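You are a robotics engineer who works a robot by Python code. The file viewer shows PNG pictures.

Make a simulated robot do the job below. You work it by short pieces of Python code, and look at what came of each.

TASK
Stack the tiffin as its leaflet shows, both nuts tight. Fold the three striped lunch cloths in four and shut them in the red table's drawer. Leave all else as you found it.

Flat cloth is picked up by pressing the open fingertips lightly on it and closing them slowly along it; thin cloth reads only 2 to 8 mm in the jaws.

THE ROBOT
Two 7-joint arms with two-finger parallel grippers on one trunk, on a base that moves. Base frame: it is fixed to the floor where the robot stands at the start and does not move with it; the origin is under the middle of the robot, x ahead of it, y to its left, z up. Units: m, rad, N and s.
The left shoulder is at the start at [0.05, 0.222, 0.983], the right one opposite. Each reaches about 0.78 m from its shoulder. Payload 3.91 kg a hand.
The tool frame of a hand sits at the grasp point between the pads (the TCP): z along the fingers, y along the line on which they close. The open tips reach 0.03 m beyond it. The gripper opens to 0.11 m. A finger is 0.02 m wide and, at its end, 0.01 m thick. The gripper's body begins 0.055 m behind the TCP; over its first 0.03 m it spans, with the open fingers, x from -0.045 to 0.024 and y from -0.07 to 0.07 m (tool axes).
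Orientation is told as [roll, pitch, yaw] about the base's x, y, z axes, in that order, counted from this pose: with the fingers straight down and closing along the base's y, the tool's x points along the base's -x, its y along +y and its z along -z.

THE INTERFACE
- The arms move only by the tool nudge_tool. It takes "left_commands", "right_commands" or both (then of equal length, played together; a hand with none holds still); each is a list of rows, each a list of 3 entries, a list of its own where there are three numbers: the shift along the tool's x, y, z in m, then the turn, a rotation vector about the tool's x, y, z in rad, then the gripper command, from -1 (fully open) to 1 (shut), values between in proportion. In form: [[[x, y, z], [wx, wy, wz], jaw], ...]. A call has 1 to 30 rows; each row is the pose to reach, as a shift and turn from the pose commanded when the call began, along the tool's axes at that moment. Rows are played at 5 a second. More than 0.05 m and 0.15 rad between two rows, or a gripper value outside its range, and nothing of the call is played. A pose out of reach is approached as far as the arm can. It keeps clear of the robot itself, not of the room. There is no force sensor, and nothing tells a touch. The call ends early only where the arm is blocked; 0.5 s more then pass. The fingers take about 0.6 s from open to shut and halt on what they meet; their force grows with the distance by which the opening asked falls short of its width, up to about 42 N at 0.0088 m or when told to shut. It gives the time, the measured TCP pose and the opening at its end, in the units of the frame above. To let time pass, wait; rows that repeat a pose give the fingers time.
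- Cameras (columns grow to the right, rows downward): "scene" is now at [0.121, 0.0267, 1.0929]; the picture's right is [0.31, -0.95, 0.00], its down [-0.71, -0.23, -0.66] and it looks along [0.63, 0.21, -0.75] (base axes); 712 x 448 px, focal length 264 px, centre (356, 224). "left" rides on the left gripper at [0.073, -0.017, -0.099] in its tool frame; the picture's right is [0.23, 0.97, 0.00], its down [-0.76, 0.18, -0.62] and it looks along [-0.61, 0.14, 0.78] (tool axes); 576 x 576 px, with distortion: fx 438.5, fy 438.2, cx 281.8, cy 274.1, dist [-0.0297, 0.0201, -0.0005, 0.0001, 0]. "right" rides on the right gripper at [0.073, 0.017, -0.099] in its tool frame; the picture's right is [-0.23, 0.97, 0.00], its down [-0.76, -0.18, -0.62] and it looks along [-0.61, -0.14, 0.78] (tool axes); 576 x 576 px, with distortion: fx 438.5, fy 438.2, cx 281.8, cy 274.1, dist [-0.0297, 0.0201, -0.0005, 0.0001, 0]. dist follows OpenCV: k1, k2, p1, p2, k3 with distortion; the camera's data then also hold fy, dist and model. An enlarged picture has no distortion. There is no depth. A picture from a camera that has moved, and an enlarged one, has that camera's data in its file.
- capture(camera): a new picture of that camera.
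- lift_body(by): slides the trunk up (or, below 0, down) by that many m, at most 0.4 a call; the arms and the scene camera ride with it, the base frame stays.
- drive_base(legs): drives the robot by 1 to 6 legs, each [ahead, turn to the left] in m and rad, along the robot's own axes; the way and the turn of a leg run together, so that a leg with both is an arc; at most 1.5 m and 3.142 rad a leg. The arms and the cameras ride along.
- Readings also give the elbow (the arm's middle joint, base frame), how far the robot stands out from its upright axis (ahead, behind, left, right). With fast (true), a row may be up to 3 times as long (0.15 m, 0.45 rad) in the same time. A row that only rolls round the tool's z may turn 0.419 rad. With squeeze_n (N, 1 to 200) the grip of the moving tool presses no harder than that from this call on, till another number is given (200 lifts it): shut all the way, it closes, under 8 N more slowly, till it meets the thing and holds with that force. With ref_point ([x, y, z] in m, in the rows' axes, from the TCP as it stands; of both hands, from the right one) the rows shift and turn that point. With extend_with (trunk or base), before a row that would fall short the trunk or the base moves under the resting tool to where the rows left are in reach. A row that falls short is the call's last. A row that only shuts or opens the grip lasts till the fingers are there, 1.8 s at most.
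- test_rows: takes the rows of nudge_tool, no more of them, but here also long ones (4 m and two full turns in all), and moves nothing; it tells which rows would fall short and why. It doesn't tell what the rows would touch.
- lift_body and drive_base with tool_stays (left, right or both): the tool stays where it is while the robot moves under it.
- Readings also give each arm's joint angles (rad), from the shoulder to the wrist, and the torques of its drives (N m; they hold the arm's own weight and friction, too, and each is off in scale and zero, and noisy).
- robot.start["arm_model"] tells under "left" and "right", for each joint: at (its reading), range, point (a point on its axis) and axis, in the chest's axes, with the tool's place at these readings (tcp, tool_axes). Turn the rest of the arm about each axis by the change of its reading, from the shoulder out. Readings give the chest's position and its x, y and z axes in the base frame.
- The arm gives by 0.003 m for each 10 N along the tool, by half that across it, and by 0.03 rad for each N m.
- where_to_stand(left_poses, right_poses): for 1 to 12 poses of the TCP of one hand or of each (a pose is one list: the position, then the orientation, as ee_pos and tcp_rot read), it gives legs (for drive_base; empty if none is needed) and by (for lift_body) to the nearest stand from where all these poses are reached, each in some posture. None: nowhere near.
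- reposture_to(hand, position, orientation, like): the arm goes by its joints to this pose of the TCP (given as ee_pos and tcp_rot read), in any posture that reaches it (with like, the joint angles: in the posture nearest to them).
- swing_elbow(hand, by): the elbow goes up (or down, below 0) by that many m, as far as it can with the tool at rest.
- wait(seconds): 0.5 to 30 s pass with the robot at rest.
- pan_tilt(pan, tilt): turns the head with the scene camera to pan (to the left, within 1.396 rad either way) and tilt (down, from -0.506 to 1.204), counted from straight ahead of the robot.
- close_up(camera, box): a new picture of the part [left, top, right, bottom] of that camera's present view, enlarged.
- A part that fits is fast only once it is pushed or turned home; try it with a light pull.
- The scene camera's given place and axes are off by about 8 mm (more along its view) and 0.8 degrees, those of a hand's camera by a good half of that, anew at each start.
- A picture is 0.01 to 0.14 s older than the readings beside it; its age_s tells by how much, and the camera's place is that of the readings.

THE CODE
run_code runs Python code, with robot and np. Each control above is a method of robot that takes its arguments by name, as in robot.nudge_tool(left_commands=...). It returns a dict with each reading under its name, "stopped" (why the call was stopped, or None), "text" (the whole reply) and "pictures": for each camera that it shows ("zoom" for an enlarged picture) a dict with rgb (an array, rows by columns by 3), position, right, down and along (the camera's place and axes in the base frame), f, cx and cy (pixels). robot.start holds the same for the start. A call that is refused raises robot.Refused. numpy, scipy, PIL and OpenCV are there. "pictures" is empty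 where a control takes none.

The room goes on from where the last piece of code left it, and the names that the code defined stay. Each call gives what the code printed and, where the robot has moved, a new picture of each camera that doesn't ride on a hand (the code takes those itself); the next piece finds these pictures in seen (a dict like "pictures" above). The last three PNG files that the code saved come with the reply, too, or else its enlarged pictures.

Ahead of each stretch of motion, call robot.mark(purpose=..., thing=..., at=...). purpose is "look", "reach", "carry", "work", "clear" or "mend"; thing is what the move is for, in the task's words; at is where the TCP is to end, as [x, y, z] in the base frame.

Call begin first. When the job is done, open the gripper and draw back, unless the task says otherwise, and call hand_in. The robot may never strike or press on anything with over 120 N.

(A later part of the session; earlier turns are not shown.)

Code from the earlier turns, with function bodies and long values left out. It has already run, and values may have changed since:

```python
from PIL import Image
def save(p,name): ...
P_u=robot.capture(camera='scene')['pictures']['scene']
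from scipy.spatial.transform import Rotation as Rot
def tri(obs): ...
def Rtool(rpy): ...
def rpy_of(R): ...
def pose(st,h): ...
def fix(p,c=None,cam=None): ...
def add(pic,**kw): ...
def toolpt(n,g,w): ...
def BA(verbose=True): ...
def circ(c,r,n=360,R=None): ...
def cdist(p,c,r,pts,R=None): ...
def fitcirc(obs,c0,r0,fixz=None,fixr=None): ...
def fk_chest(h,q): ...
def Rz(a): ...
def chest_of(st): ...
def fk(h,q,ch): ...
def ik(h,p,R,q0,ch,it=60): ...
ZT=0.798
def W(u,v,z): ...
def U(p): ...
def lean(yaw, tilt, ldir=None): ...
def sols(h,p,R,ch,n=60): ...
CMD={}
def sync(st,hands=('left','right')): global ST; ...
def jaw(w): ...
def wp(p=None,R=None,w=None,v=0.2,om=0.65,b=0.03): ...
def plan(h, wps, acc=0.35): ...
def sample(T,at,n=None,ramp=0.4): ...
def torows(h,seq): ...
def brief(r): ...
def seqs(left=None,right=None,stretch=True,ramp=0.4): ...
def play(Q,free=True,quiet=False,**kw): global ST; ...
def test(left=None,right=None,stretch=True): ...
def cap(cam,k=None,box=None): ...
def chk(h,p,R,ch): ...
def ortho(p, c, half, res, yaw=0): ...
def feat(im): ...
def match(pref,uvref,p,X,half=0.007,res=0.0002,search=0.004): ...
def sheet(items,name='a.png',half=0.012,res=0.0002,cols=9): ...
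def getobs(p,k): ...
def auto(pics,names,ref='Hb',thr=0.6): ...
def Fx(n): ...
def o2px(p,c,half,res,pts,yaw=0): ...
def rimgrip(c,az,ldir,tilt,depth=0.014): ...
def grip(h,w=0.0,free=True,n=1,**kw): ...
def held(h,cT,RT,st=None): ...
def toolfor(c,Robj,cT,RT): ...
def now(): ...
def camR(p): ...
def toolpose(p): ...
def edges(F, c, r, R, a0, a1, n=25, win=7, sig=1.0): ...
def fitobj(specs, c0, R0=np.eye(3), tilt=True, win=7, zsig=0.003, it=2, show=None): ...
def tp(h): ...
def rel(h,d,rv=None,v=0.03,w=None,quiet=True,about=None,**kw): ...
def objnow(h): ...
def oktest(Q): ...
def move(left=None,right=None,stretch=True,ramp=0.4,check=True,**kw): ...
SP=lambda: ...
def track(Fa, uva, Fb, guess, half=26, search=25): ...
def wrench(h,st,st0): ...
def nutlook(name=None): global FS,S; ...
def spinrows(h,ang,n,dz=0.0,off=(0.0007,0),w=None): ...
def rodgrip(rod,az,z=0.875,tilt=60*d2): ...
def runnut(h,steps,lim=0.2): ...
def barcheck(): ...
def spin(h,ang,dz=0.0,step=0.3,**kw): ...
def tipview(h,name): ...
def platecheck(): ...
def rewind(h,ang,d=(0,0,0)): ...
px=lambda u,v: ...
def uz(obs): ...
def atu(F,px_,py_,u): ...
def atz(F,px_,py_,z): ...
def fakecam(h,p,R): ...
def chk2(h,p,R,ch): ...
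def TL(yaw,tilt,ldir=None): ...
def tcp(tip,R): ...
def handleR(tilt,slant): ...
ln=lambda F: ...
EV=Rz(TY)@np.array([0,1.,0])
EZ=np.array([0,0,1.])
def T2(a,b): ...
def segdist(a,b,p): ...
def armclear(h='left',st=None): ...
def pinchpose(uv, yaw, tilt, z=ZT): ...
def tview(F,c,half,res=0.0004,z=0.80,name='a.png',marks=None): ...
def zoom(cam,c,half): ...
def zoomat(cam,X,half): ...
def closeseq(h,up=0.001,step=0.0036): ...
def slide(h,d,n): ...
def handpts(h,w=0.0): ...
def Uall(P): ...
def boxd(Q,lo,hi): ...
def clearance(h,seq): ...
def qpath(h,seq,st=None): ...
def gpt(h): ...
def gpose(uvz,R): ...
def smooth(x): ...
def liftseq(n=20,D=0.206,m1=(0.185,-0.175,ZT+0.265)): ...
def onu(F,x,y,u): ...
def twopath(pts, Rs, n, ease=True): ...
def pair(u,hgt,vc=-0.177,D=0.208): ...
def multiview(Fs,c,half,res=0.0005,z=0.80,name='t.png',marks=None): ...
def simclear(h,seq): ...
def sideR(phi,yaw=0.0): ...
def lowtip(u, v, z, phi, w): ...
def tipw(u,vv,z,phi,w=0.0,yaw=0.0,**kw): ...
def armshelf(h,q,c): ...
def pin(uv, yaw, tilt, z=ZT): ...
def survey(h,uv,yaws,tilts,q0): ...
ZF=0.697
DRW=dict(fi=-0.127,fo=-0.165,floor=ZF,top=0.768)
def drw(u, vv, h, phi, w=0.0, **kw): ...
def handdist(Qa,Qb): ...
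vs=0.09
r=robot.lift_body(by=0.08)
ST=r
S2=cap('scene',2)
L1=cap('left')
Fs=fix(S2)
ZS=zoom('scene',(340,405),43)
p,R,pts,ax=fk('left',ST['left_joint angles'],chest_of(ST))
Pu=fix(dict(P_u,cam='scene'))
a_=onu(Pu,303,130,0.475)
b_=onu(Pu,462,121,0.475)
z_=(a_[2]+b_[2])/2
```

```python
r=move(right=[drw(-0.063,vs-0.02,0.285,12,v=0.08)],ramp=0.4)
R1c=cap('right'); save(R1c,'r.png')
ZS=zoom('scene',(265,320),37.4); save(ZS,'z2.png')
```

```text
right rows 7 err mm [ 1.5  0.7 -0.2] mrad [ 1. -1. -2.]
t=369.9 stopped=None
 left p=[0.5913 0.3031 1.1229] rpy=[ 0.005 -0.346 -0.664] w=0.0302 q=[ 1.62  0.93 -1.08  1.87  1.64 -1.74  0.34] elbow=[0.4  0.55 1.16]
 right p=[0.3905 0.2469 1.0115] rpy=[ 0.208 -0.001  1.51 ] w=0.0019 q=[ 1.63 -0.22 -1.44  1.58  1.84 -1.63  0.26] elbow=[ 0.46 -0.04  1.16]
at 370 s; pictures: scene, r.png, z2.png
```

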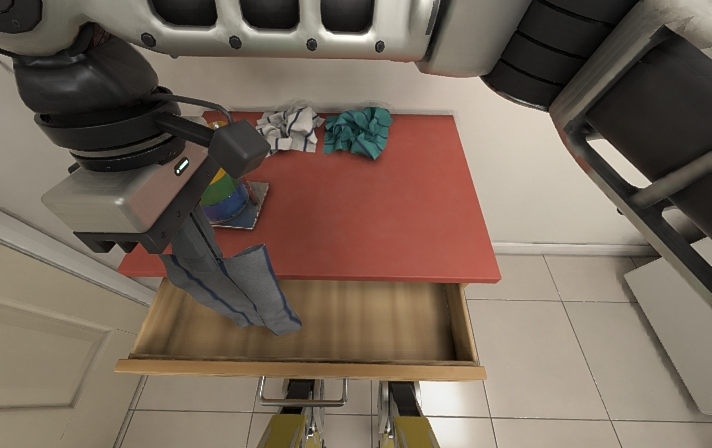

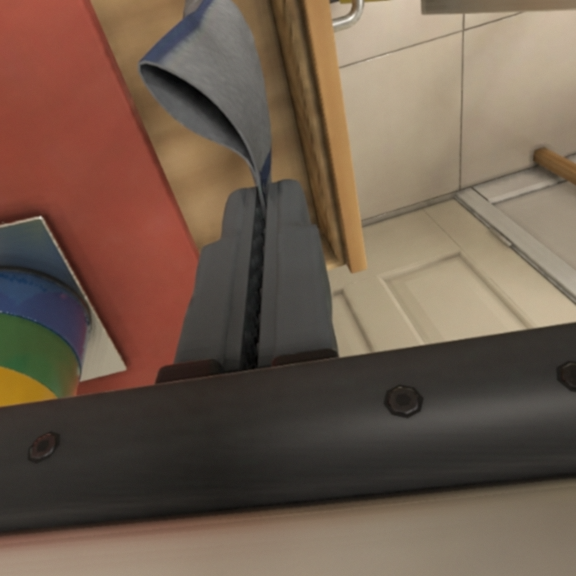

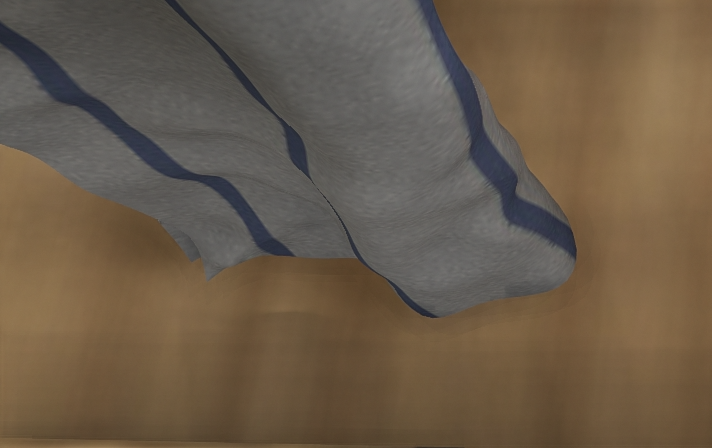

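```python
def drv(u,vv,h,phi,a=0.0,w=0.0,**kw):
    # fingertips at (u,vv), h above the drawer floor; closing along v; wrist leans right by phi and away by a
    R=Rot.from_rotvec(EV*np.radians(a)).as_matrix()@sideR(phi); return wp(W(u,vv,ZF+h)-0.0304*R[:,2],R,w,**kw)
ud=-0.064
first=[drv(ud,0.0,0.283,12,v=0.08,om=0.65)]
lay=[drv(ud,-0.03,0.257,10,v=0.1),drv(ud,-0.125,0.215,5,3,v=0.12),drv(ud,-0.24,0.12,0,3,v=0.11)]
back=[drv(ud,-0.2,0.09,0,2),drv(ud,-0.16,0.05,-5,0),drv(ud,-0.125,0.015,-10,0)]
Q=seqs(right=first+lay+back); print(clearance('right',Q['right']),qpath('right',Q['right'])); t=oktest(Q); print(t)
if 'short' not in t:
    robot.mark(purpose='carry',thing='grey striped lunch cloth',at=first[0]['p'].tolist())
    r=move(right=first,ramp=0.6)
    R1c=cap('right'); save(R1c,'r.png')
    ZS=zoom('scene',(290,310),62); save(ZS,'z2.png')
```

```text
{'shelf': 0.281, 'tiffin': 0.113, 'table': 0.019, 'wall': 0.428, 'front': 0.042} maxe=0.0001 qmin=[ 1.23 -0.21 -2.06  1.59  1.05 -1.62  0.29] qmax=[ 1.76  0.83 -1.44  2.46  1.84 -1.28  2.01] end=[ 1.23  0.21 -2.06  1.98  1.08 -1.4   1.94]
every row is in reach
right rows 16 err mm [-0.6 -1.4 -1.2] mrad [-0. -1.  4.]
t=373.7 stopped=None
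 left p=[0.5913 0.303  1.123 ] rpy=[ 0.005 -0.346 -0.664] w=0.0302 q=[ 1.62  0.93 -1.08  1.87  1.64 -1.74  0.34] elbow=[0.4  0.55 1.16]
 right p=[0.3766 0.1691 1.0085] rpy=[ 0.209 -0.001 -0.055] w=0.0020 q=[ 1.76  0.13 -1.52  2.13  1.68 -1.34  2.01] elbow=[ 0.46 -0.15  1.2 ]
at 374 s; pictures: scene, r.png, z2.png
```

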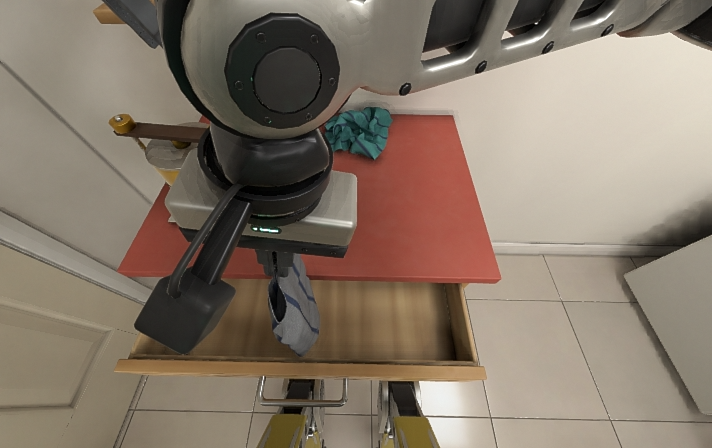

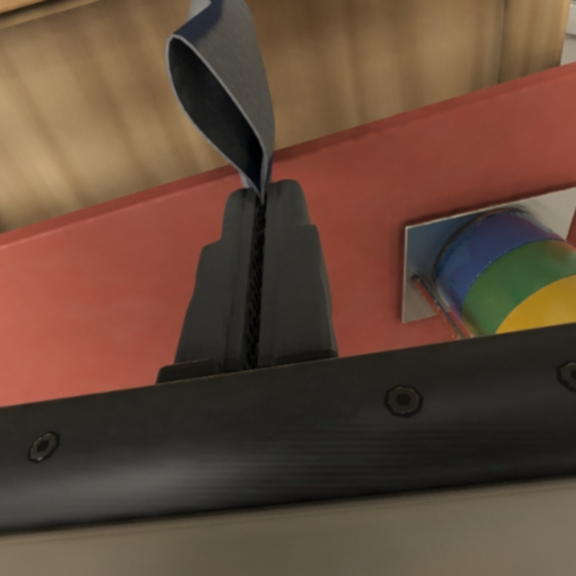

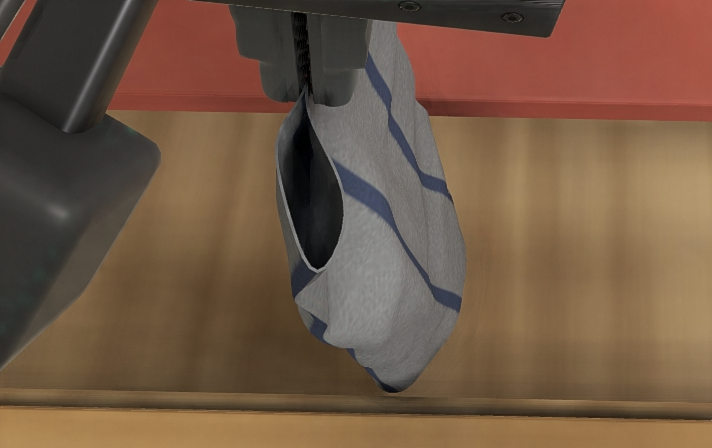

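```python
lay=[drv(ud,-0.02,0.257,10,v=0.08,b=0.015),drv(ud,-0.125,0.215,5,3,v=0.12),drv(ud,-0.238,0.12,0,3,v=0.11)]
robot.mark(purpose='work',thing='grey striped lunch cloth',at=lay[-1]['p'].tolist())
r=move(right=lay,ramp=0.5)
R1c=cap('right'); save(R1c,'r.png')
S1=cap('scene',3,[300,240,537,389]); save(S1,'s.png')
multiview([fix(S1),fix(R1c)],(-0.055,-0.17),(0.085,0.12),0.0004,z=ZF+0.003)
```

```text
right rows 16 err mm [-1.1 -0.4  1. ] mrad [5. 3. 2.]
t=377.7 stopped=None
 left p=[0.5913 0.3031 1.123 ] rpy=[ 0.005 -0.346 -0.664] w=0.0302 q=[ 1.62  0.93 -1.08  1.87  1.64 -1.74  0.34] elbow=[0.4  0.55 1.16]
 right p=[ 0.3641 -0.0613  0.8484] rpy=[ 0.005  0.056 -0.057] w=0.0020 q=[ 1.54  0.87 -2.04  2.46  1.22 -1.27  1.64] elbow=[ 0.36 -0.33  1.13]
at 378 s; pictures: scene, r.png, s.png, t.png
```

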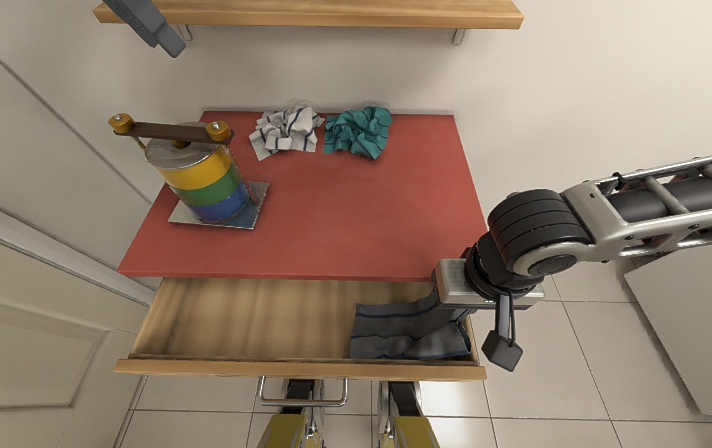

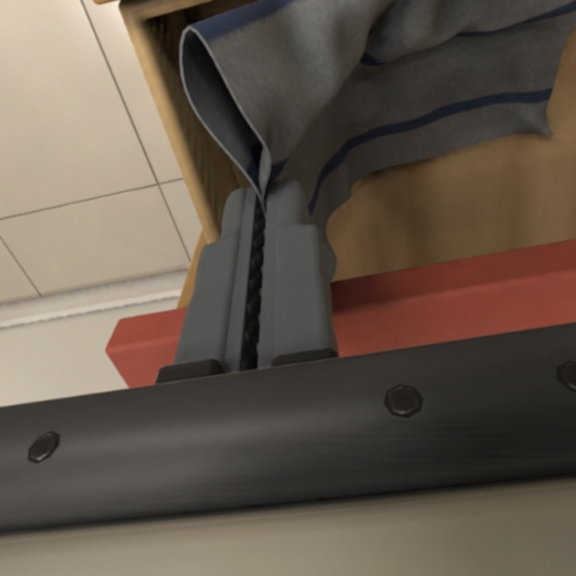

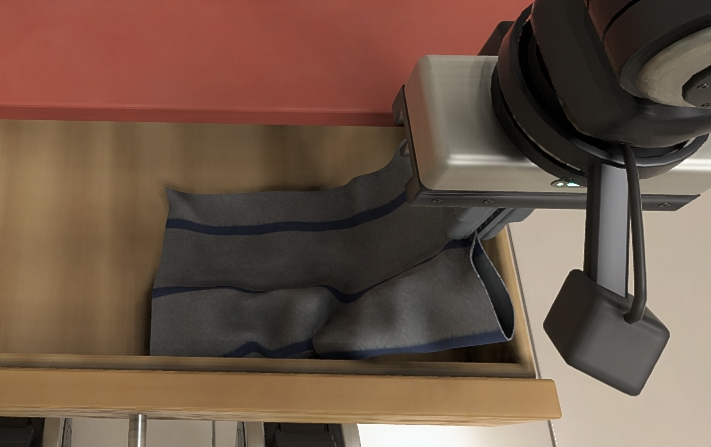

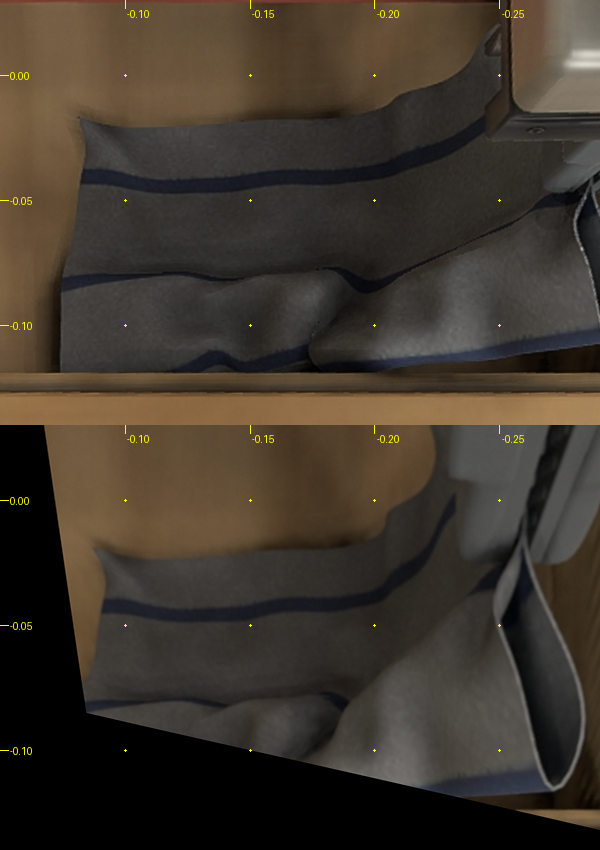

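```python
ZS=zoom('scene',(385,330),37.4); 
im=np.clip(ZS['rgb'].astype(float)*1.8,0,255).astype(np.uint8); Image.fromarray(im).save('z2.png')
ZR=zoom('right',(505,95),70); im=np.clip(ZR['rgb'].astype(float)*1.8,0,255).astype(np.uint8); Image.fromarray(im).save('z.png')
ZR2=zoom('right',(400,120),120); im=np.clip(ZR2['rgb'].astype(float)*1.8,0,255).astype(np.uint8); Image.fromarray(im).save('z3.png')
```

```text
at 378 s; pictures: z2.png, z.png, z3.png
```

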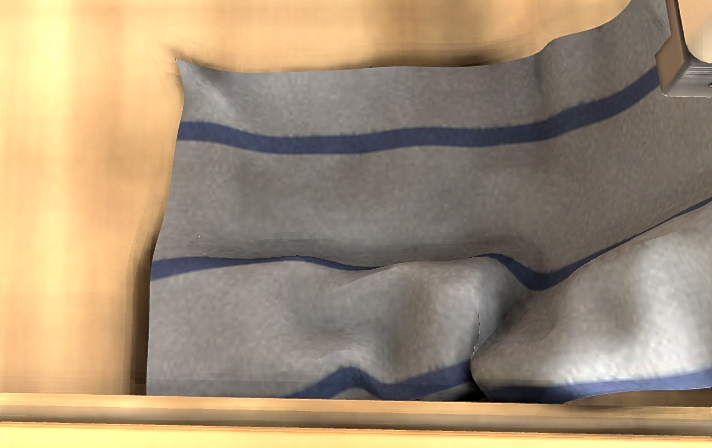

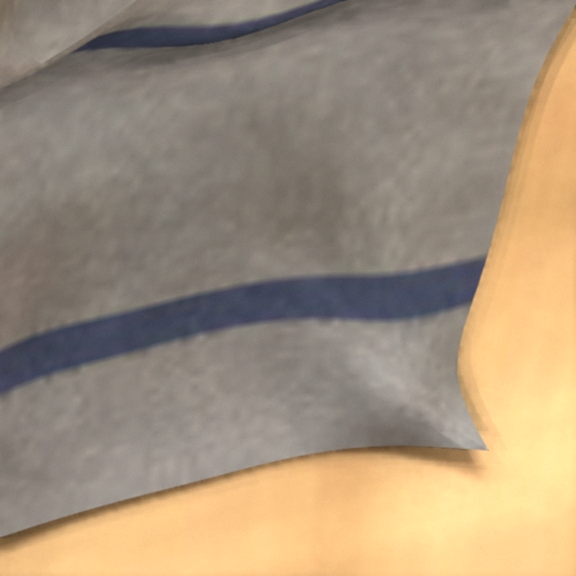

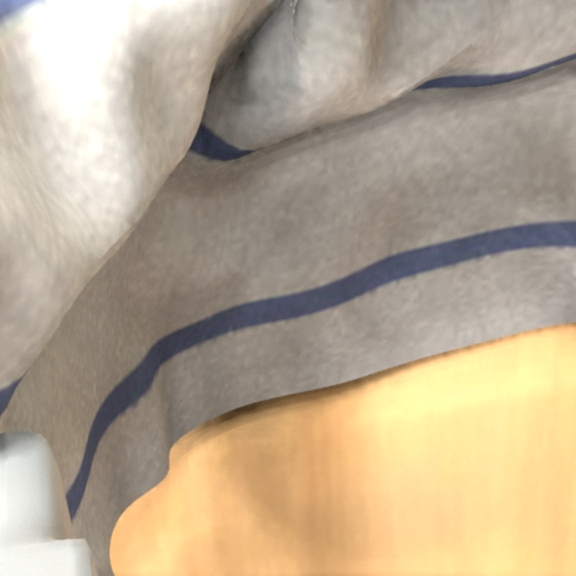

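```python
back=[drv(-0.060,-0.268,0.125,-12,3,v=0.07,b=0.012),drv(-0.060,-0.25,0.088,-10,2,v=0.07,b=0.02),drv(-0.062,-0.19,0.062,-5,0,v=0.08),drv(-0.064,-0.135,0.035,0,0,v=0.07)]
RLk=TL(-np.pi/2,np.radians(42)); tipk=W(-0.062,0.0,0.75); plk=tipk-0.0304*RLk[:,2]
lft=[wp(W(0.06,0.03,1.07),TL(-0.9,np.radians(20)),0.05,v=0.2,b=0.05),wp(W(-0.02,0.0,0.93),TL(-1.4,np.radians(28)),0.07,v=0.2,b=0.05),wp(plk+EZ*0.06+EV*0.02,RLk,0.07,v=0.15,b=0.03),wp(plk,RLk,0.07,v=0.1)]
Q=seqs(left=lft,right=back,ramp=0.5)
for h in Q: print(h,clearance(h,Q[h]),qpath(h,Q[h]))
print(handdist(Q['right'],Q['left']),min(simclear('left',Q['left'])))
print(oktest(Q))
```

```text
left {'shelf': 0.123, 'tiffin': 0.063, 'table': 0.0, 'wall': 0.27, 'front': 0.019} maxe=0.0001 qmin=[ 0.68  0.82 -1.54  1.89  1.13 -1.73 -0.57] qmax=[ 1.62  1.2  -1.08  2.48  1.66 -0.57  0.49] end=[ 0.68  1.08 -1.54  2.21  1.13 -0.57 -0.56]
right {'shelf': 0.321, 'tiffin': 0.205, 'table': 0.027, 'wall': 0.468, 'front': 0.053} maxe=0.0002 qmin=[ 1.26  0.4  -2.1   2.15  0.99 -1.44  1.64] qmax=[ 1.57  0.86 -2.04  2.46  1.26 -1.27  1.91] end=[ 1.26  0.4  -2.04  2.15  0.99 -1.27  1.91]
0.084 0.123
every row is in reach
at 378 s; pictures: scene
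```

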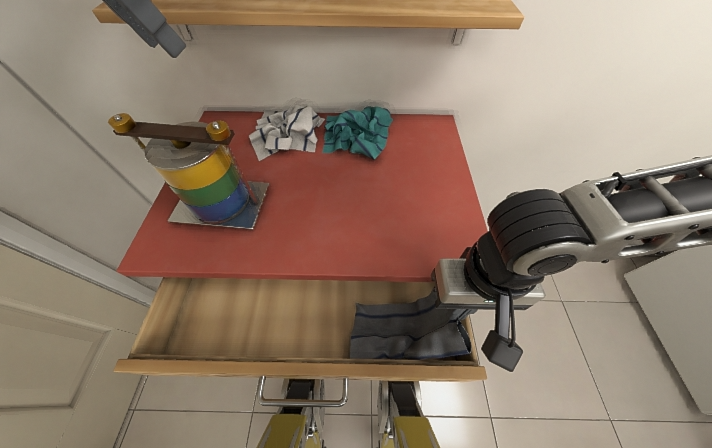

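```python
tipk=W(-0.07,-0.01,0.774); plk=tipk-0.0304*RLk[:,2]
lft=[wp(W(0.06,0.03,1.07),TL(-0.9,np.radians(20)),0.05,v=0.2,b=0.05),wp(W(-0.02,0.0,0.93),TL(-1.4,np.radians(28)),0.07,v=0.2,b=0.05),wp(plk+EZ*0.05+EV*0.005,RLk,0.07,v=0.15,b=0.03),wp(plk,RLk,0.07,v=0.1)]
Q=seqs(left=lft,right=back,ramp=0.5)
cl=clearance('left',Q['left']); print(cl,handdist(Q['right'],Q['left']))
t=oktest(Q); print(t)
if 'short' not in t and cl['table']>0.012:
    robot.mark(purpose='work',thing='grey striped lunch cloth',at=Q['right'][-1][0].tolist())
    r=play(Q)
    L1=cap('left'); R1c=cap('right')
    def bright(a,g=1.5): return np.clip(a.astype(float)*g,0,255).astype(np.uint8)
    Image.fromarray(bright(np.hstack([L1['rgb'],R1c['rgb']]),1.3)).save('h.png')
    ZL=zoomat('left',W(-0.065,-0.12,0.71),125); Image.fromarray(bright(ZL['rgb'])).save('z.png')
    ZS=zoom('scene',(410,325),45); Image.fromarray(bright(ZS['rgb'])).save('z2.png')
```

```text
{'shelf': 0.123, 'tiffin': 0.063, 'table': 0.023, 'wall': 0.27, 'front': 0.011} 0.06
every row is in reach
left rows 17 err mm [0.3 1.3 0.4] mrad [ 0.  3. -3.]
right rows 17 err mm [-0.1  0.5 -1.2] mrad [-7. -1.  1.]
t=381.4 stopped=None
 left p=[0.3725 0.1888 0.797 ] rpy=[-0.004 -0.733 -1.63 ] w=0.0702 q=[ 0.7   1.09 -1.53  2.3   1.07 -0.62 -0.45] elbow=[0.31 0.58 1.02]
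 right p=[0.3696 0.0425 0.7612] rpy=[-0.007 -0.001 -0.058] w=0.0020 q=[ 1.25  0.39 -2.03  2.14  0.98 -1.28  1.91] elbow=[ 0.43 -0.22  1.05]
at 382 s; pictures: scene, h.png, z.png, z2.png
```

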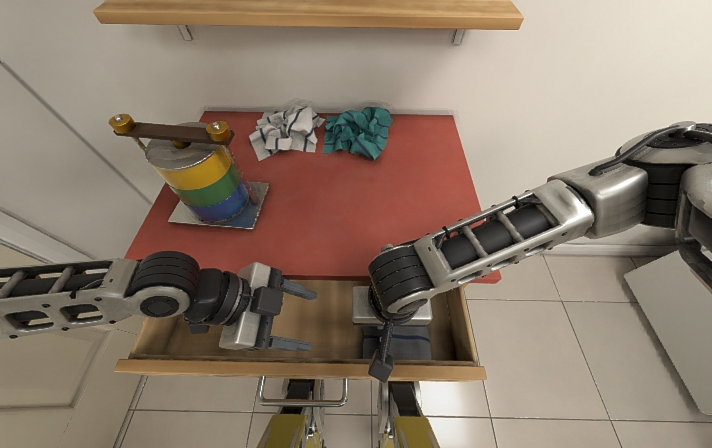

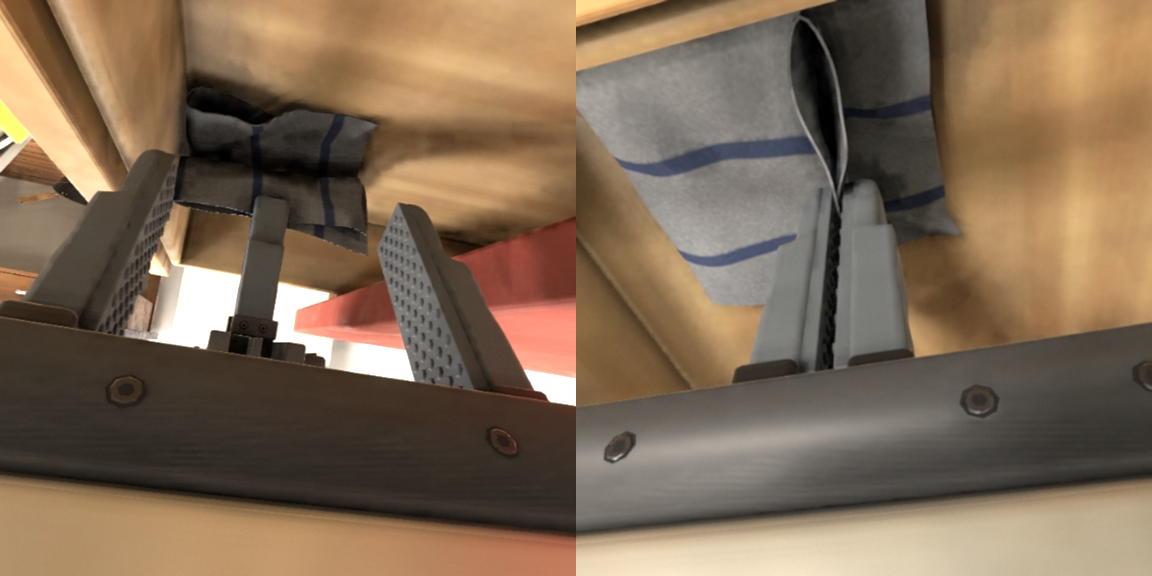

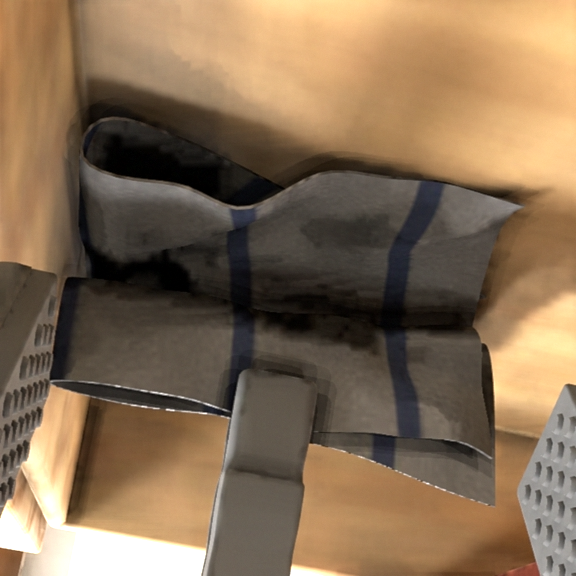

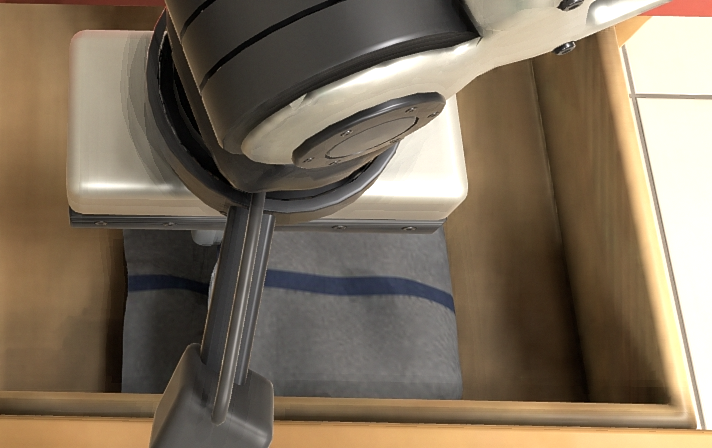

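```python
ZL2=zoom('left',(240,110),60); a=(255*(ZL2['rgb']/255.)**0.55).astype(np.uint8); Image.fromarray(a[::-1,::-1]).save('z.png')
for xy in ((110,118),(160,127),(220,160),(285,190)): print(np.round(atz(ZL,*xy,ZF+0.001),4))
print('upper',[np.round(atz(ZL,*xy,ZF+0.003),4).tolist() for xy in ((330,172),(430,182),(520,207))])
ZL3=zoom('left',(335,140),55); a=(255*(ZL3['rgb']/255.)**0.55).astype(np.uint8); Image.fromarray(a[::-1,::-1]).save('z2.png')
FR=fix(R1c)
X,e=tri([(ZL,520,207),(FR,961-576,235)]); print('upper corner',np.round(U(X),4),e)
X,e=tri([(ZL,432,182),(FR,944-576,190)]); print('1st stripe',np.round(U(X),4),e)
X,e=tri([(ZL,243,208),(FR,931-576,103)]); print('2nd stripe',np.round(U(X),4),e)
```

```text
[-0.1132 -0.0798  0.698 ]
[-0.1022 -0.0786  0.698 ]
[-0.0882 -0.0861  0.698 ]
[-0.072  -0.0925  0.698 ]
upper [[-0.0639, -0.0769, 0.7], [-0.0423, -0.0713, 0.7], [-0.0209, -0.0726, 0.7]]
upper corner [-0.0143 -0.0923  0.6882] [0.0001, 0.0001]
1st stripe [-0.0365 -0.0973  0.6839] [0.0004, 0.0004]
2nd stripe [-0.0814 -0.0997  0.7009] [0.0006, 0.0006]
at 382 s; pictures: z.png, z2.png
```

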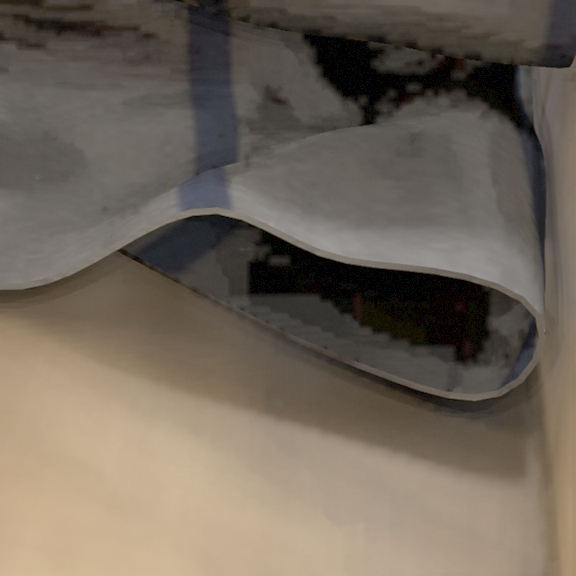

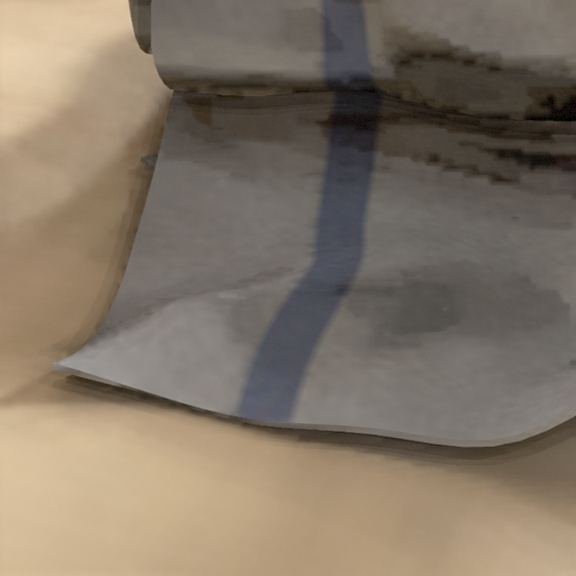

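```python
ZF=0.682; DRW['floor']=ZF
out=[tipw(-0.063,-0.15,0.80,5,v=0.1),tipw(-0.063,-0.125,0.95,12,v=0.14),tipw(-0.058,-0.135,1.058,18,v=0.14,b=0.02),tipw(0.04,-0.25,1.068,28,v=0.18,b=0.05),tipw(0.10,-0.372,1.06,35,v=0.16,b=0.025),tipw(0.10,-0.368,0.965,35,v=0.1)]
pull=[tipw(0.10,-0.29,0.925,28,v=0.09),tipw(0.10,-0.21,0.898,20,v=0.08)]
Q=seqs(right=out+pull,ramp=0.5); print(clearance('right',Q['right']),qpath('right',Q['right']),handdist(Q['right'],[(*CMD['left'],0.07)]*len(Q['right'])))
t=oktest(Q); print(t)
if 'short' not in t:
    robot.mark(purpose='mend',thing='grey striped lunch cloth',at=out[-1]['p'].tolist())
    r=move(right=out,ramp=0.5)
    R1c=cap('right'); save(R1c,'r.png')
    ZS=zoom('scene',(520,190),80); save(ZS,'z2.png')
```

```text
{'shelf': 0.173, 'tiffin': 0.205, 'table': 0.029, 'wall': 0.32, 'front': 0.053} maxe=0.0002 qmin=[ 1.26  0.4  -2.03  1.71  0.98 -1.6   0.37] qmax=[ 1.84  1.36 -1.23  2.48  2.17 -1.24  1.91] end=[ 1.4   0.93 -1.5   1.97  1.64 -1.25  1.01] 0.063
every row is in reach
right rows 29 err mm [-1.5 -0.8 -0.6] mrad [ 5.  3. -1.]
t=387.7 stopped=None
 left p=[0.3726 0.1889 0.7973] rpy=[-0.004 -0.733 -1.63 ] w=0.0702 q=[ 0.7   1.09 -1.53  2.3   1.07 -0.62 -0.45] elbow=[0.31 0.58 1.02]
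 right p=[ 0.5171 -0.2185  0.9893] rpy=[ 0.616  0.003 -0.06 ] w=0.0020 q=[ 1.38  1.37 -1.35  1.75  2.12 -1.39  0.34] elbow=[ 0.23 -0.4   1.13]
at 388 s; pictures: scene, r.png, z2.png
```

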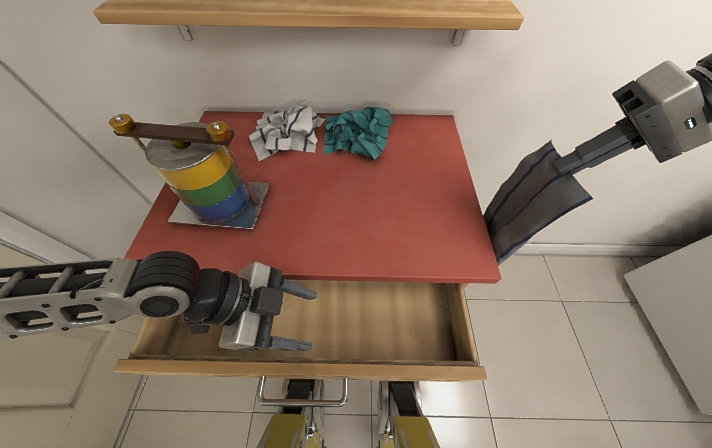

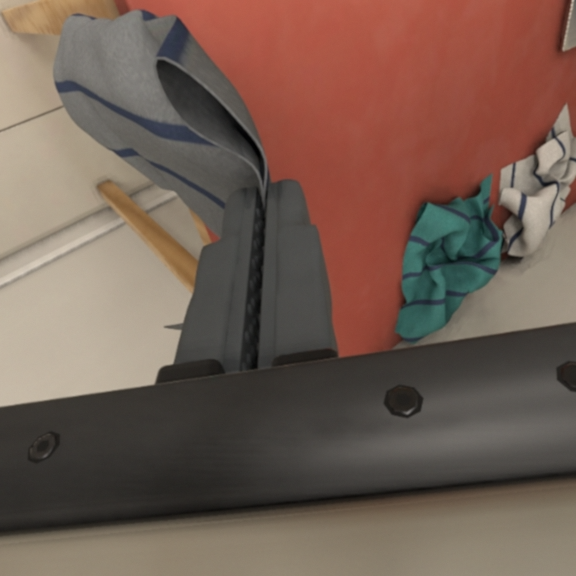

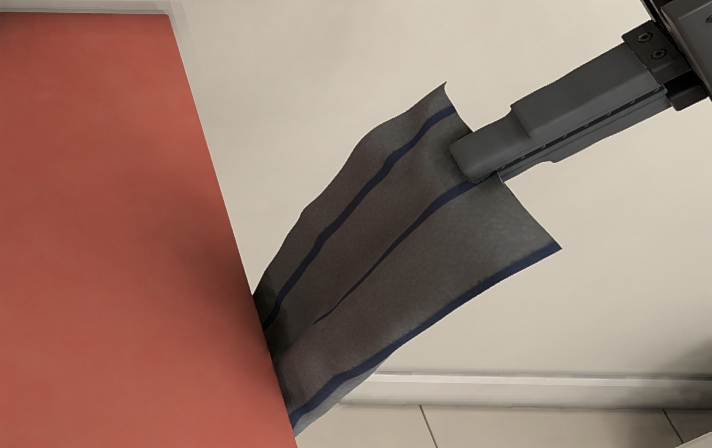

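```python
robot.mark(purpose='work',thing='grey striped lunch cloth',at=pull[-1]['p'].tolist())
r=move(right=pull,ramp=0.5)
R1c=cap('right'); save(R1c,'r.png')
ZS=zoom('scene',(455,215),60); save(ZS,'z2.png')
multiview([ZS,fix(R1c)],(0.10,-0.28),(0.085,0.12),0.0004,z=ZT+0.003)
```

```text
right rows 13 err mm [ 0.7 -0.8 -1.3] mrad [-1. -4. -0.]
t=390.6 stopped=None
 left p=[0.3726 0.1889 0.7973] rpy=[-0.004 -0.733 -1.63 ] w=0.0702 q=[ 0.7   1.09 -1.53  2.3   1.07 -0.62 -0.45] elbow=[0.31 0.58 1.02]
 right p=[ 0.529  -0.0537  0.9253] rpy=[ 0.348 -0.004 -0.059] w=0.0020 q=[ 1.4   0.93 -1.5   1.97  1.63 -1.25  1.01] elbow=[ 0.35 -0.35  1.11]
at 391 s; pictures: scene, r.png, z2.png, t.png
```

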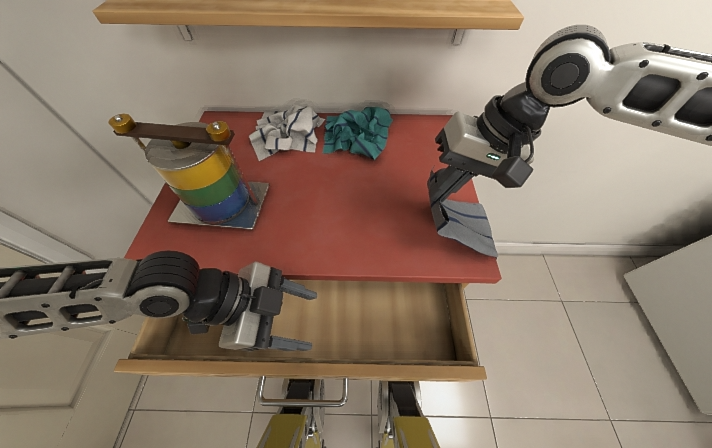

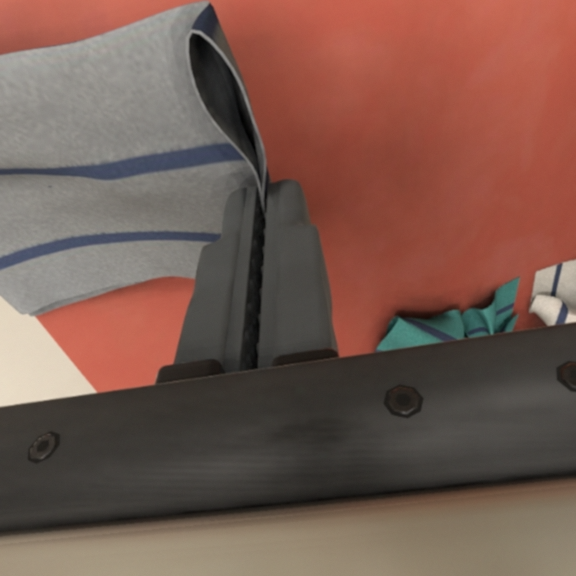

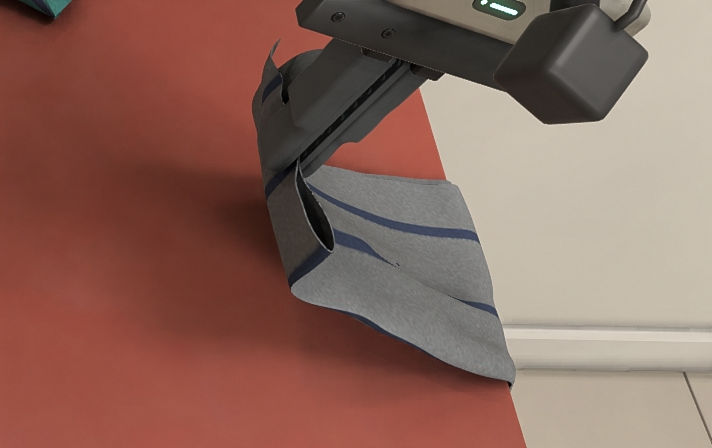

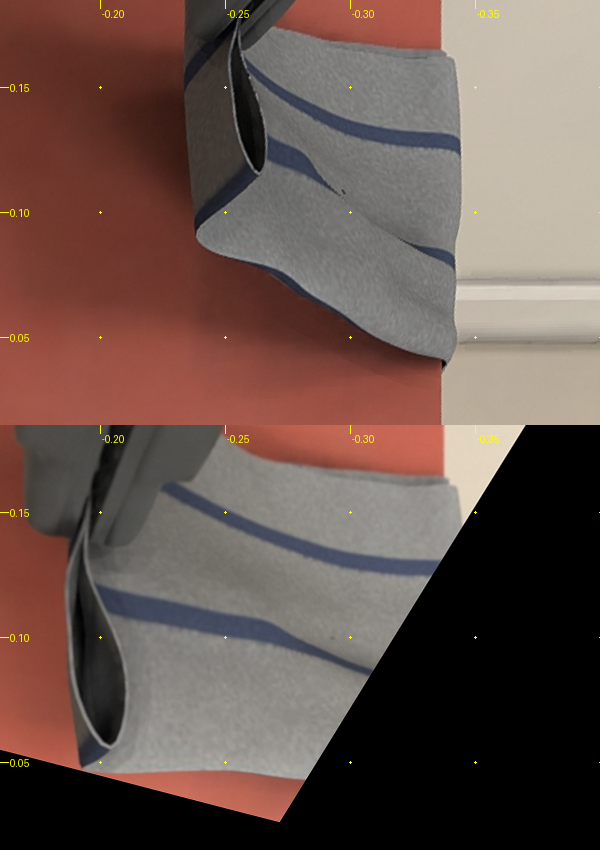

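```python
r=move(right=[tipw(0.102,-0.15,0.858,15,v=0.06)],ramp=0.4)
R1c=cap('right'); save(R1c,'r.png')
ZS=zoom('scene',(450,215),60); save(ZS,'z2.png')
multiview([ZS],(0.10,-0.26),(0.085,0.14),0.0004,z=ZT+0.003)
```

```text
right rows 9 err mm [1.2 0.3 0.5] mrad [ 3. -3. -1.]
t=393.4 stopped=None
 left p=[0.3725 0.1889 0.7973] rpy=[-0.004 -0.733 -1.63 ] w=0.0702 q=[ 0.7   1.09 -1.53  2.3   1.07 -0.62 -0.45] elbow=[0.31 0.58 1.02]
 right p=[0.5352 0.0097 0.8879] rpy=[ 0.265 -0.003 -0.06 ] w=0.0020 q=[ 1.38  0.68 -1.58  1.89  1.48 -1.24  1.2 ] elbow=[ 0.4 -0.3  1.1]
at 394 s; pictures: scene, r.png, z2.png, t.png
```

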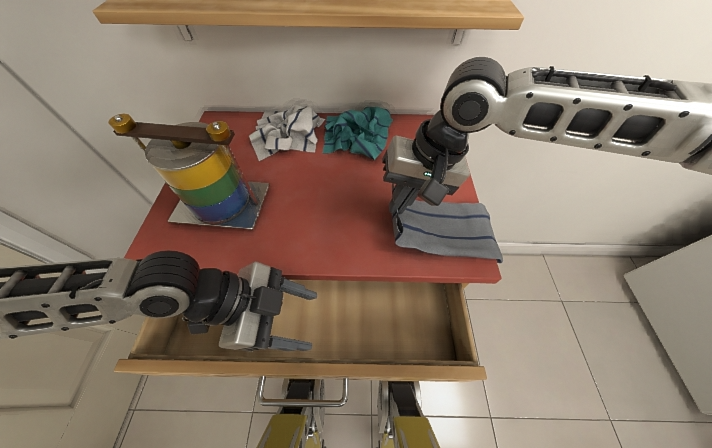

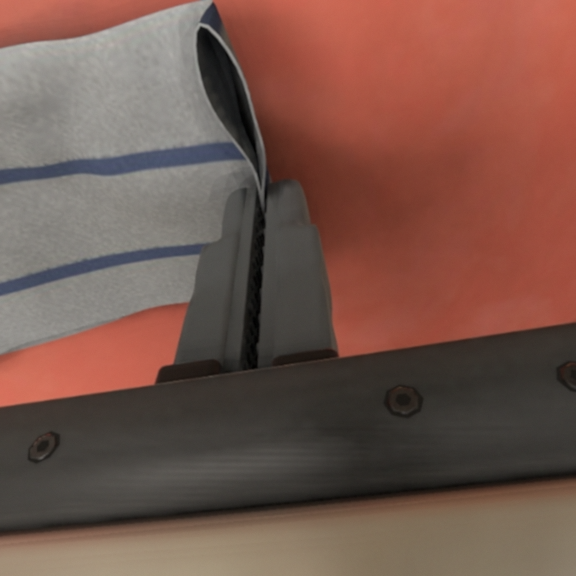

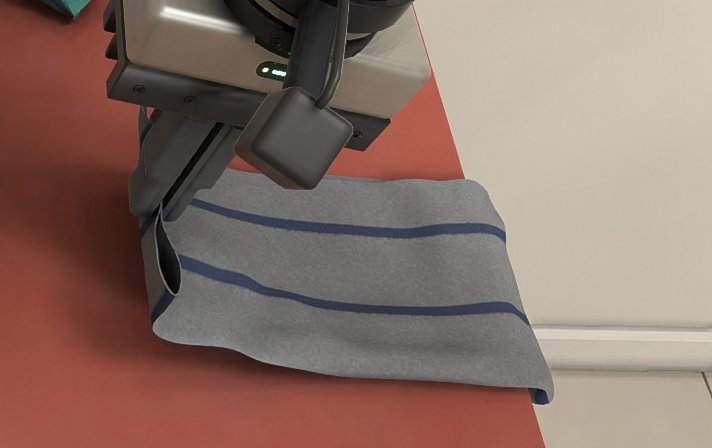

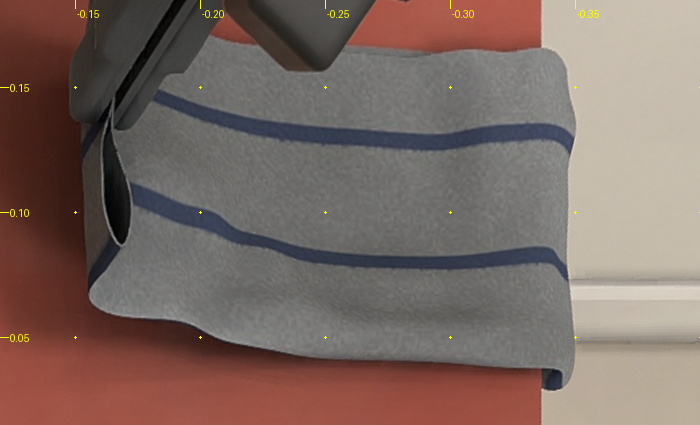

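```python
r=move(right=[tipw(0.102,-0.137,0.858,15,v=0.04)],ramp=0.3)
ZS=zoom('scene',(480,232),37.4); save(ZS,'z2.png')
S1=zoom('scene',(450,215),60)
multiview([S1],(0.10,-0.26),(0.085,0.14),0.0004,z=ZT+0.003)
```

```text
right rows 4 err mm [-0.2 -1.1  0.4] mrad [-3. -2.  1.]
t=394.5 stopped=None
 left p=[0.3726 0.189  0.7973] rpy=[-0.004 -0.733 -1.63 ] w=0.0702 q=[ 0.7   1.09 -1.53  2.3   1.07 -0.62 -0.45] elbow=[0.31 0.58 1.02]
 right p=[0.5346 0.0213 0.8878] rpy=[ 0.259 -0.002 -0.058] w=0.0020 q=[ 1.38  0.64 -1.59  1.88  1.47 -1.25  1.23] elbow=[ 0.41 -0.29  1.1 ]
at 395 s; pictures: scene, z2.png, t.png
```

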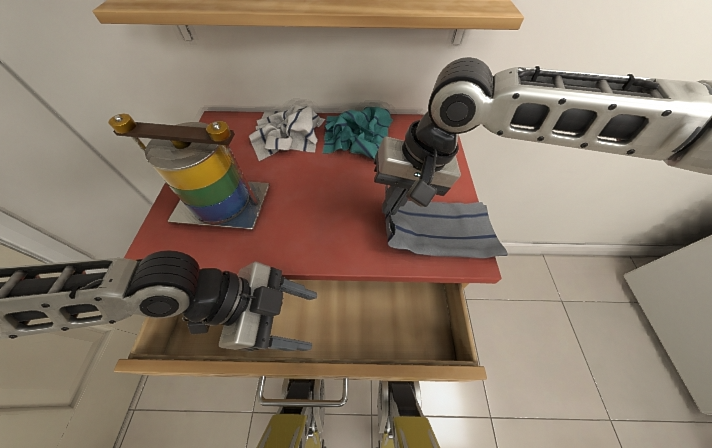

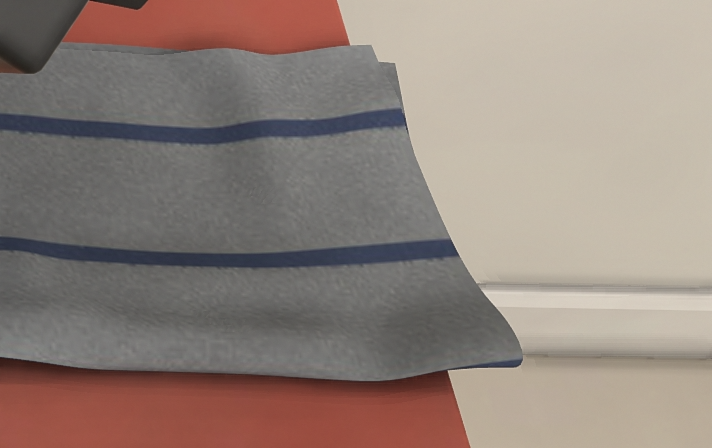

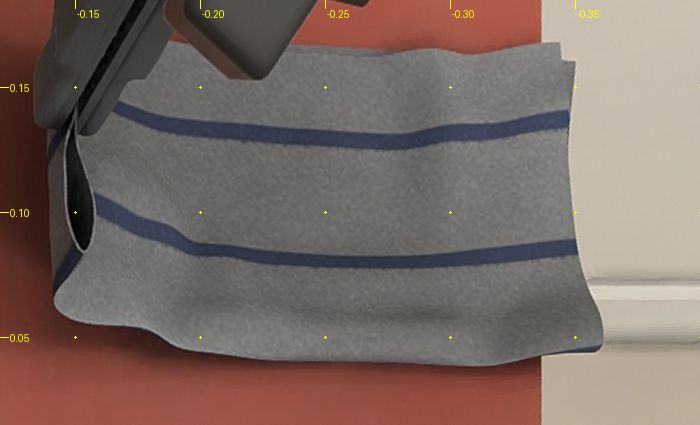

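```python
arc=[tipw(0.102,-0.185,0.882,25,v=0.1),tipw(0.102,-0.255,0.878,40,v=0.1),tipw(0.102,-0.312,0.848,53,v=0.08),tipw(0.102,-0.339,0.823,58,v=0.05)]
robot.mark(purpose='work',thing='grey striped lunch cloth',at=arc[-1]['p'].tolist())
r=move(right=arc,ramp=0.5)
R1c=cap('right'); save(R1c,'r.png')
ZS=zoom('scene',(470,225),42); save(ZS,'z2.png')
multiview([ZS],(0.10,-0.29),(0.085,0.1),0.0003,z=ZT+0.005)
```

```text
right rows 18 err mm [-0.3  0.9  0.1] mrad [-1.  4. -2.]
t=398.5 stopped=None
 left p=[0.3726 0.1889 0.7973] rpy=[-0.004 -0.733 -1.63 ] w=0.0702 q=[ 0.7   1.09 -1.53  2.3   1.07 -0.62 -0.45] elbow=[0.31 0.58 1.02]
 right p=[ 0.5215 -0.1963  0.8392] rpy=[ 1.011  0.004 -0.061] w=0.0020 q=[ 0.87  1.2  -1.32  1.44  2.5  -1.14 -0.26] elbow=[ 0.25 -0.38  1.07]
at 399 s; pictures: scene, r.png, z2.png, t.png
```

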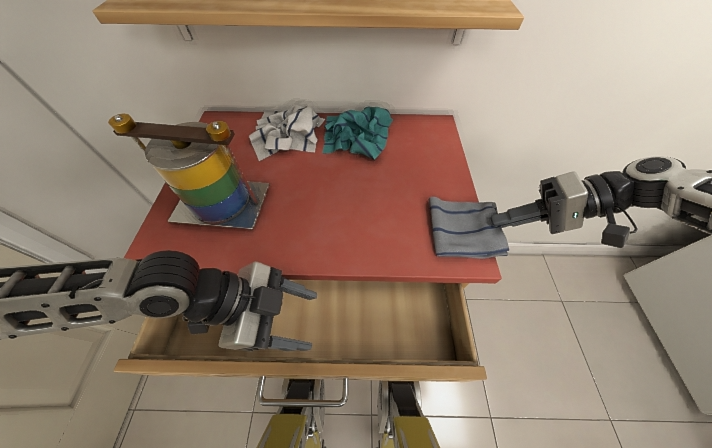

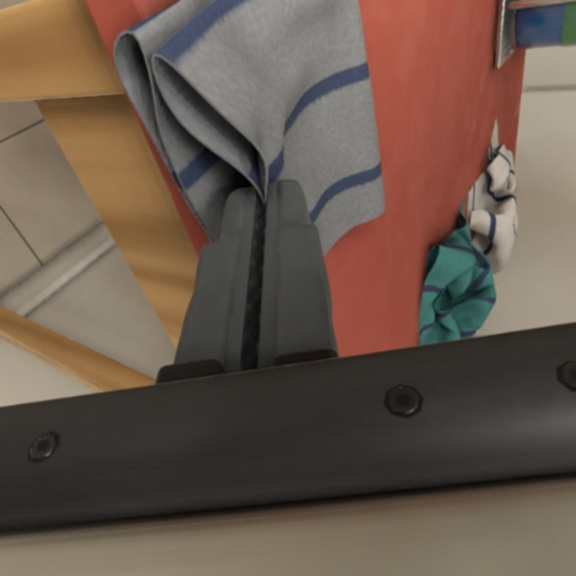

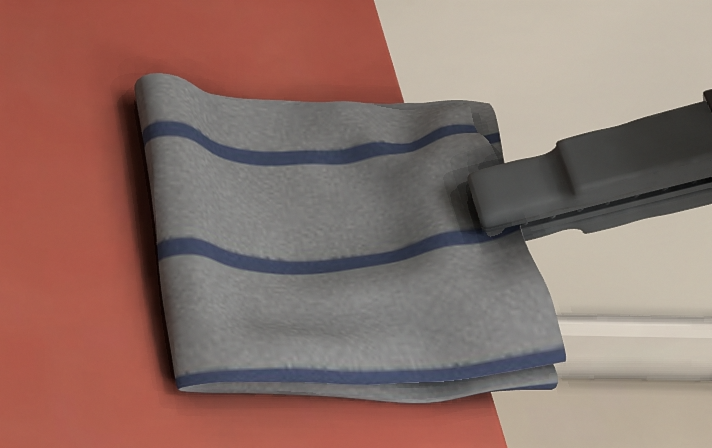

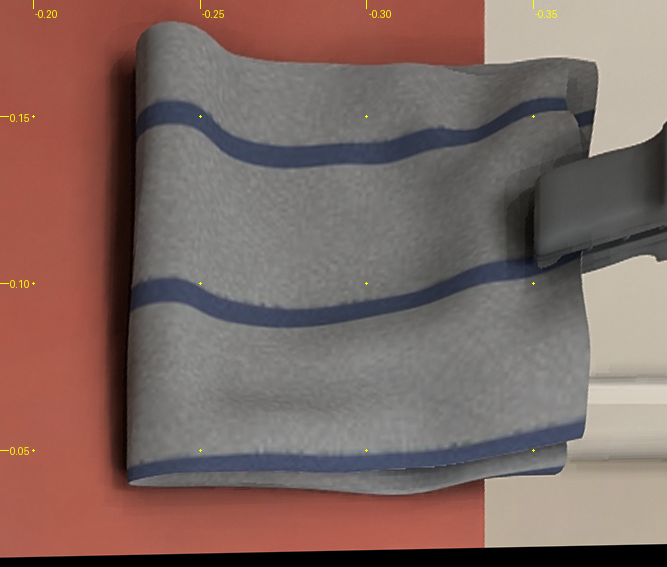

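```python
ZR=zoom('right',(190,135),115); save(ZR,'z.png'); FR=fix(R1c)
for name,a_,b_ in (('top fold corner',(154,58),(565,355)),('low fold corner',(116,42),(557,385))):
    X,e=tri([(FR,*a_),(ZS,*b_)]); print(name,np.round(U(X),4),e)
print('low end at 2nd stripe',np.round(onu(FR,181,180,0.081),4),np.round(onu(FR,181,180,0.085),4))
print('table edge',np.round(atz(ZS,492,392,ZT),4),np.round(atz(ZS,403,102,ZT),4))
```

```text
top fold corner [ 0.048  -0.3557  0.8173] [0.0004, 0.0004]
low fold corner [ 0.0427 -0.3566  0.8066] [0.0001, 0.0001]
low end at 2nd stripe [ 0.081  -0.3572  0.8105] [ 0.085  -0.3512  0.8027]
table edge [ 0.0438 -0.3387  0.798 ] [ 0.1702 -0.3378  0.798 ]
at 399 s; pictures: z.png
```

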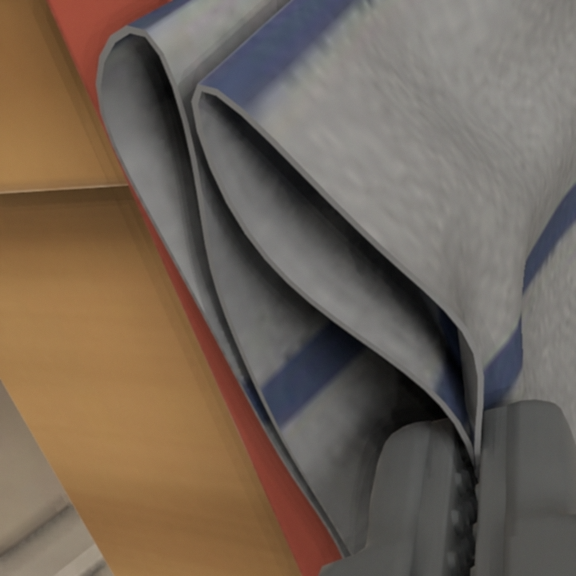

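```python
u_=0.103; PH=58
k0=wp(*lowtip(u_,-0.339,0.821,PH,0.014),v=0.03,b=0.003); k0['wv']=0.04
path=[k0,wp(*lowtip(u_,-0.360,0.82,PH,0.035),v=0.04,b=0.006),wp(*lowtip(u_,-0.362,0.785,PH,0.05),v=0.05,b=0.006),wp(*lowtip(u_,-0.3435,0.786,PH,0.05),v=0.03)]
robot.mark(purpose='reach',thing='grey striped lunch cloth',at=path[-1]['p'].tolist())
r=move(right=path,ramp=0.3)
ZR=zoom('right',(260,170),160); save(ZR,'z.png')
ZS=zoom('scene',(470,225),42); save(ZS,'z2.png')
```

```text
right rows 12 err mm [-1.1 -0.2  0.4] mrad [-4.  5. -4.]
t=401.2 stopped=None
 left p=[0.3726 0.1889 0.7973] rpy=[-0.004 -0.733 -1.63 ] w=0.0702 q=[ 0.7   1.09 -1.53  2.3   1.07 -0.62 -0.45] elbow=[0.31 0.58 1.02]
 right p=[ 0.5222 -0.1887  0.8237] rpy=[ 1.008  0.005 -0.063] w=0.0501 q=[ 0.83  1.17 -1.31  1.41  2.48 -1.12 -0.28] elbow=[ 0.26 -0.38  1.05]
at 401 s; pictures: scene, z.png, z2.png
```

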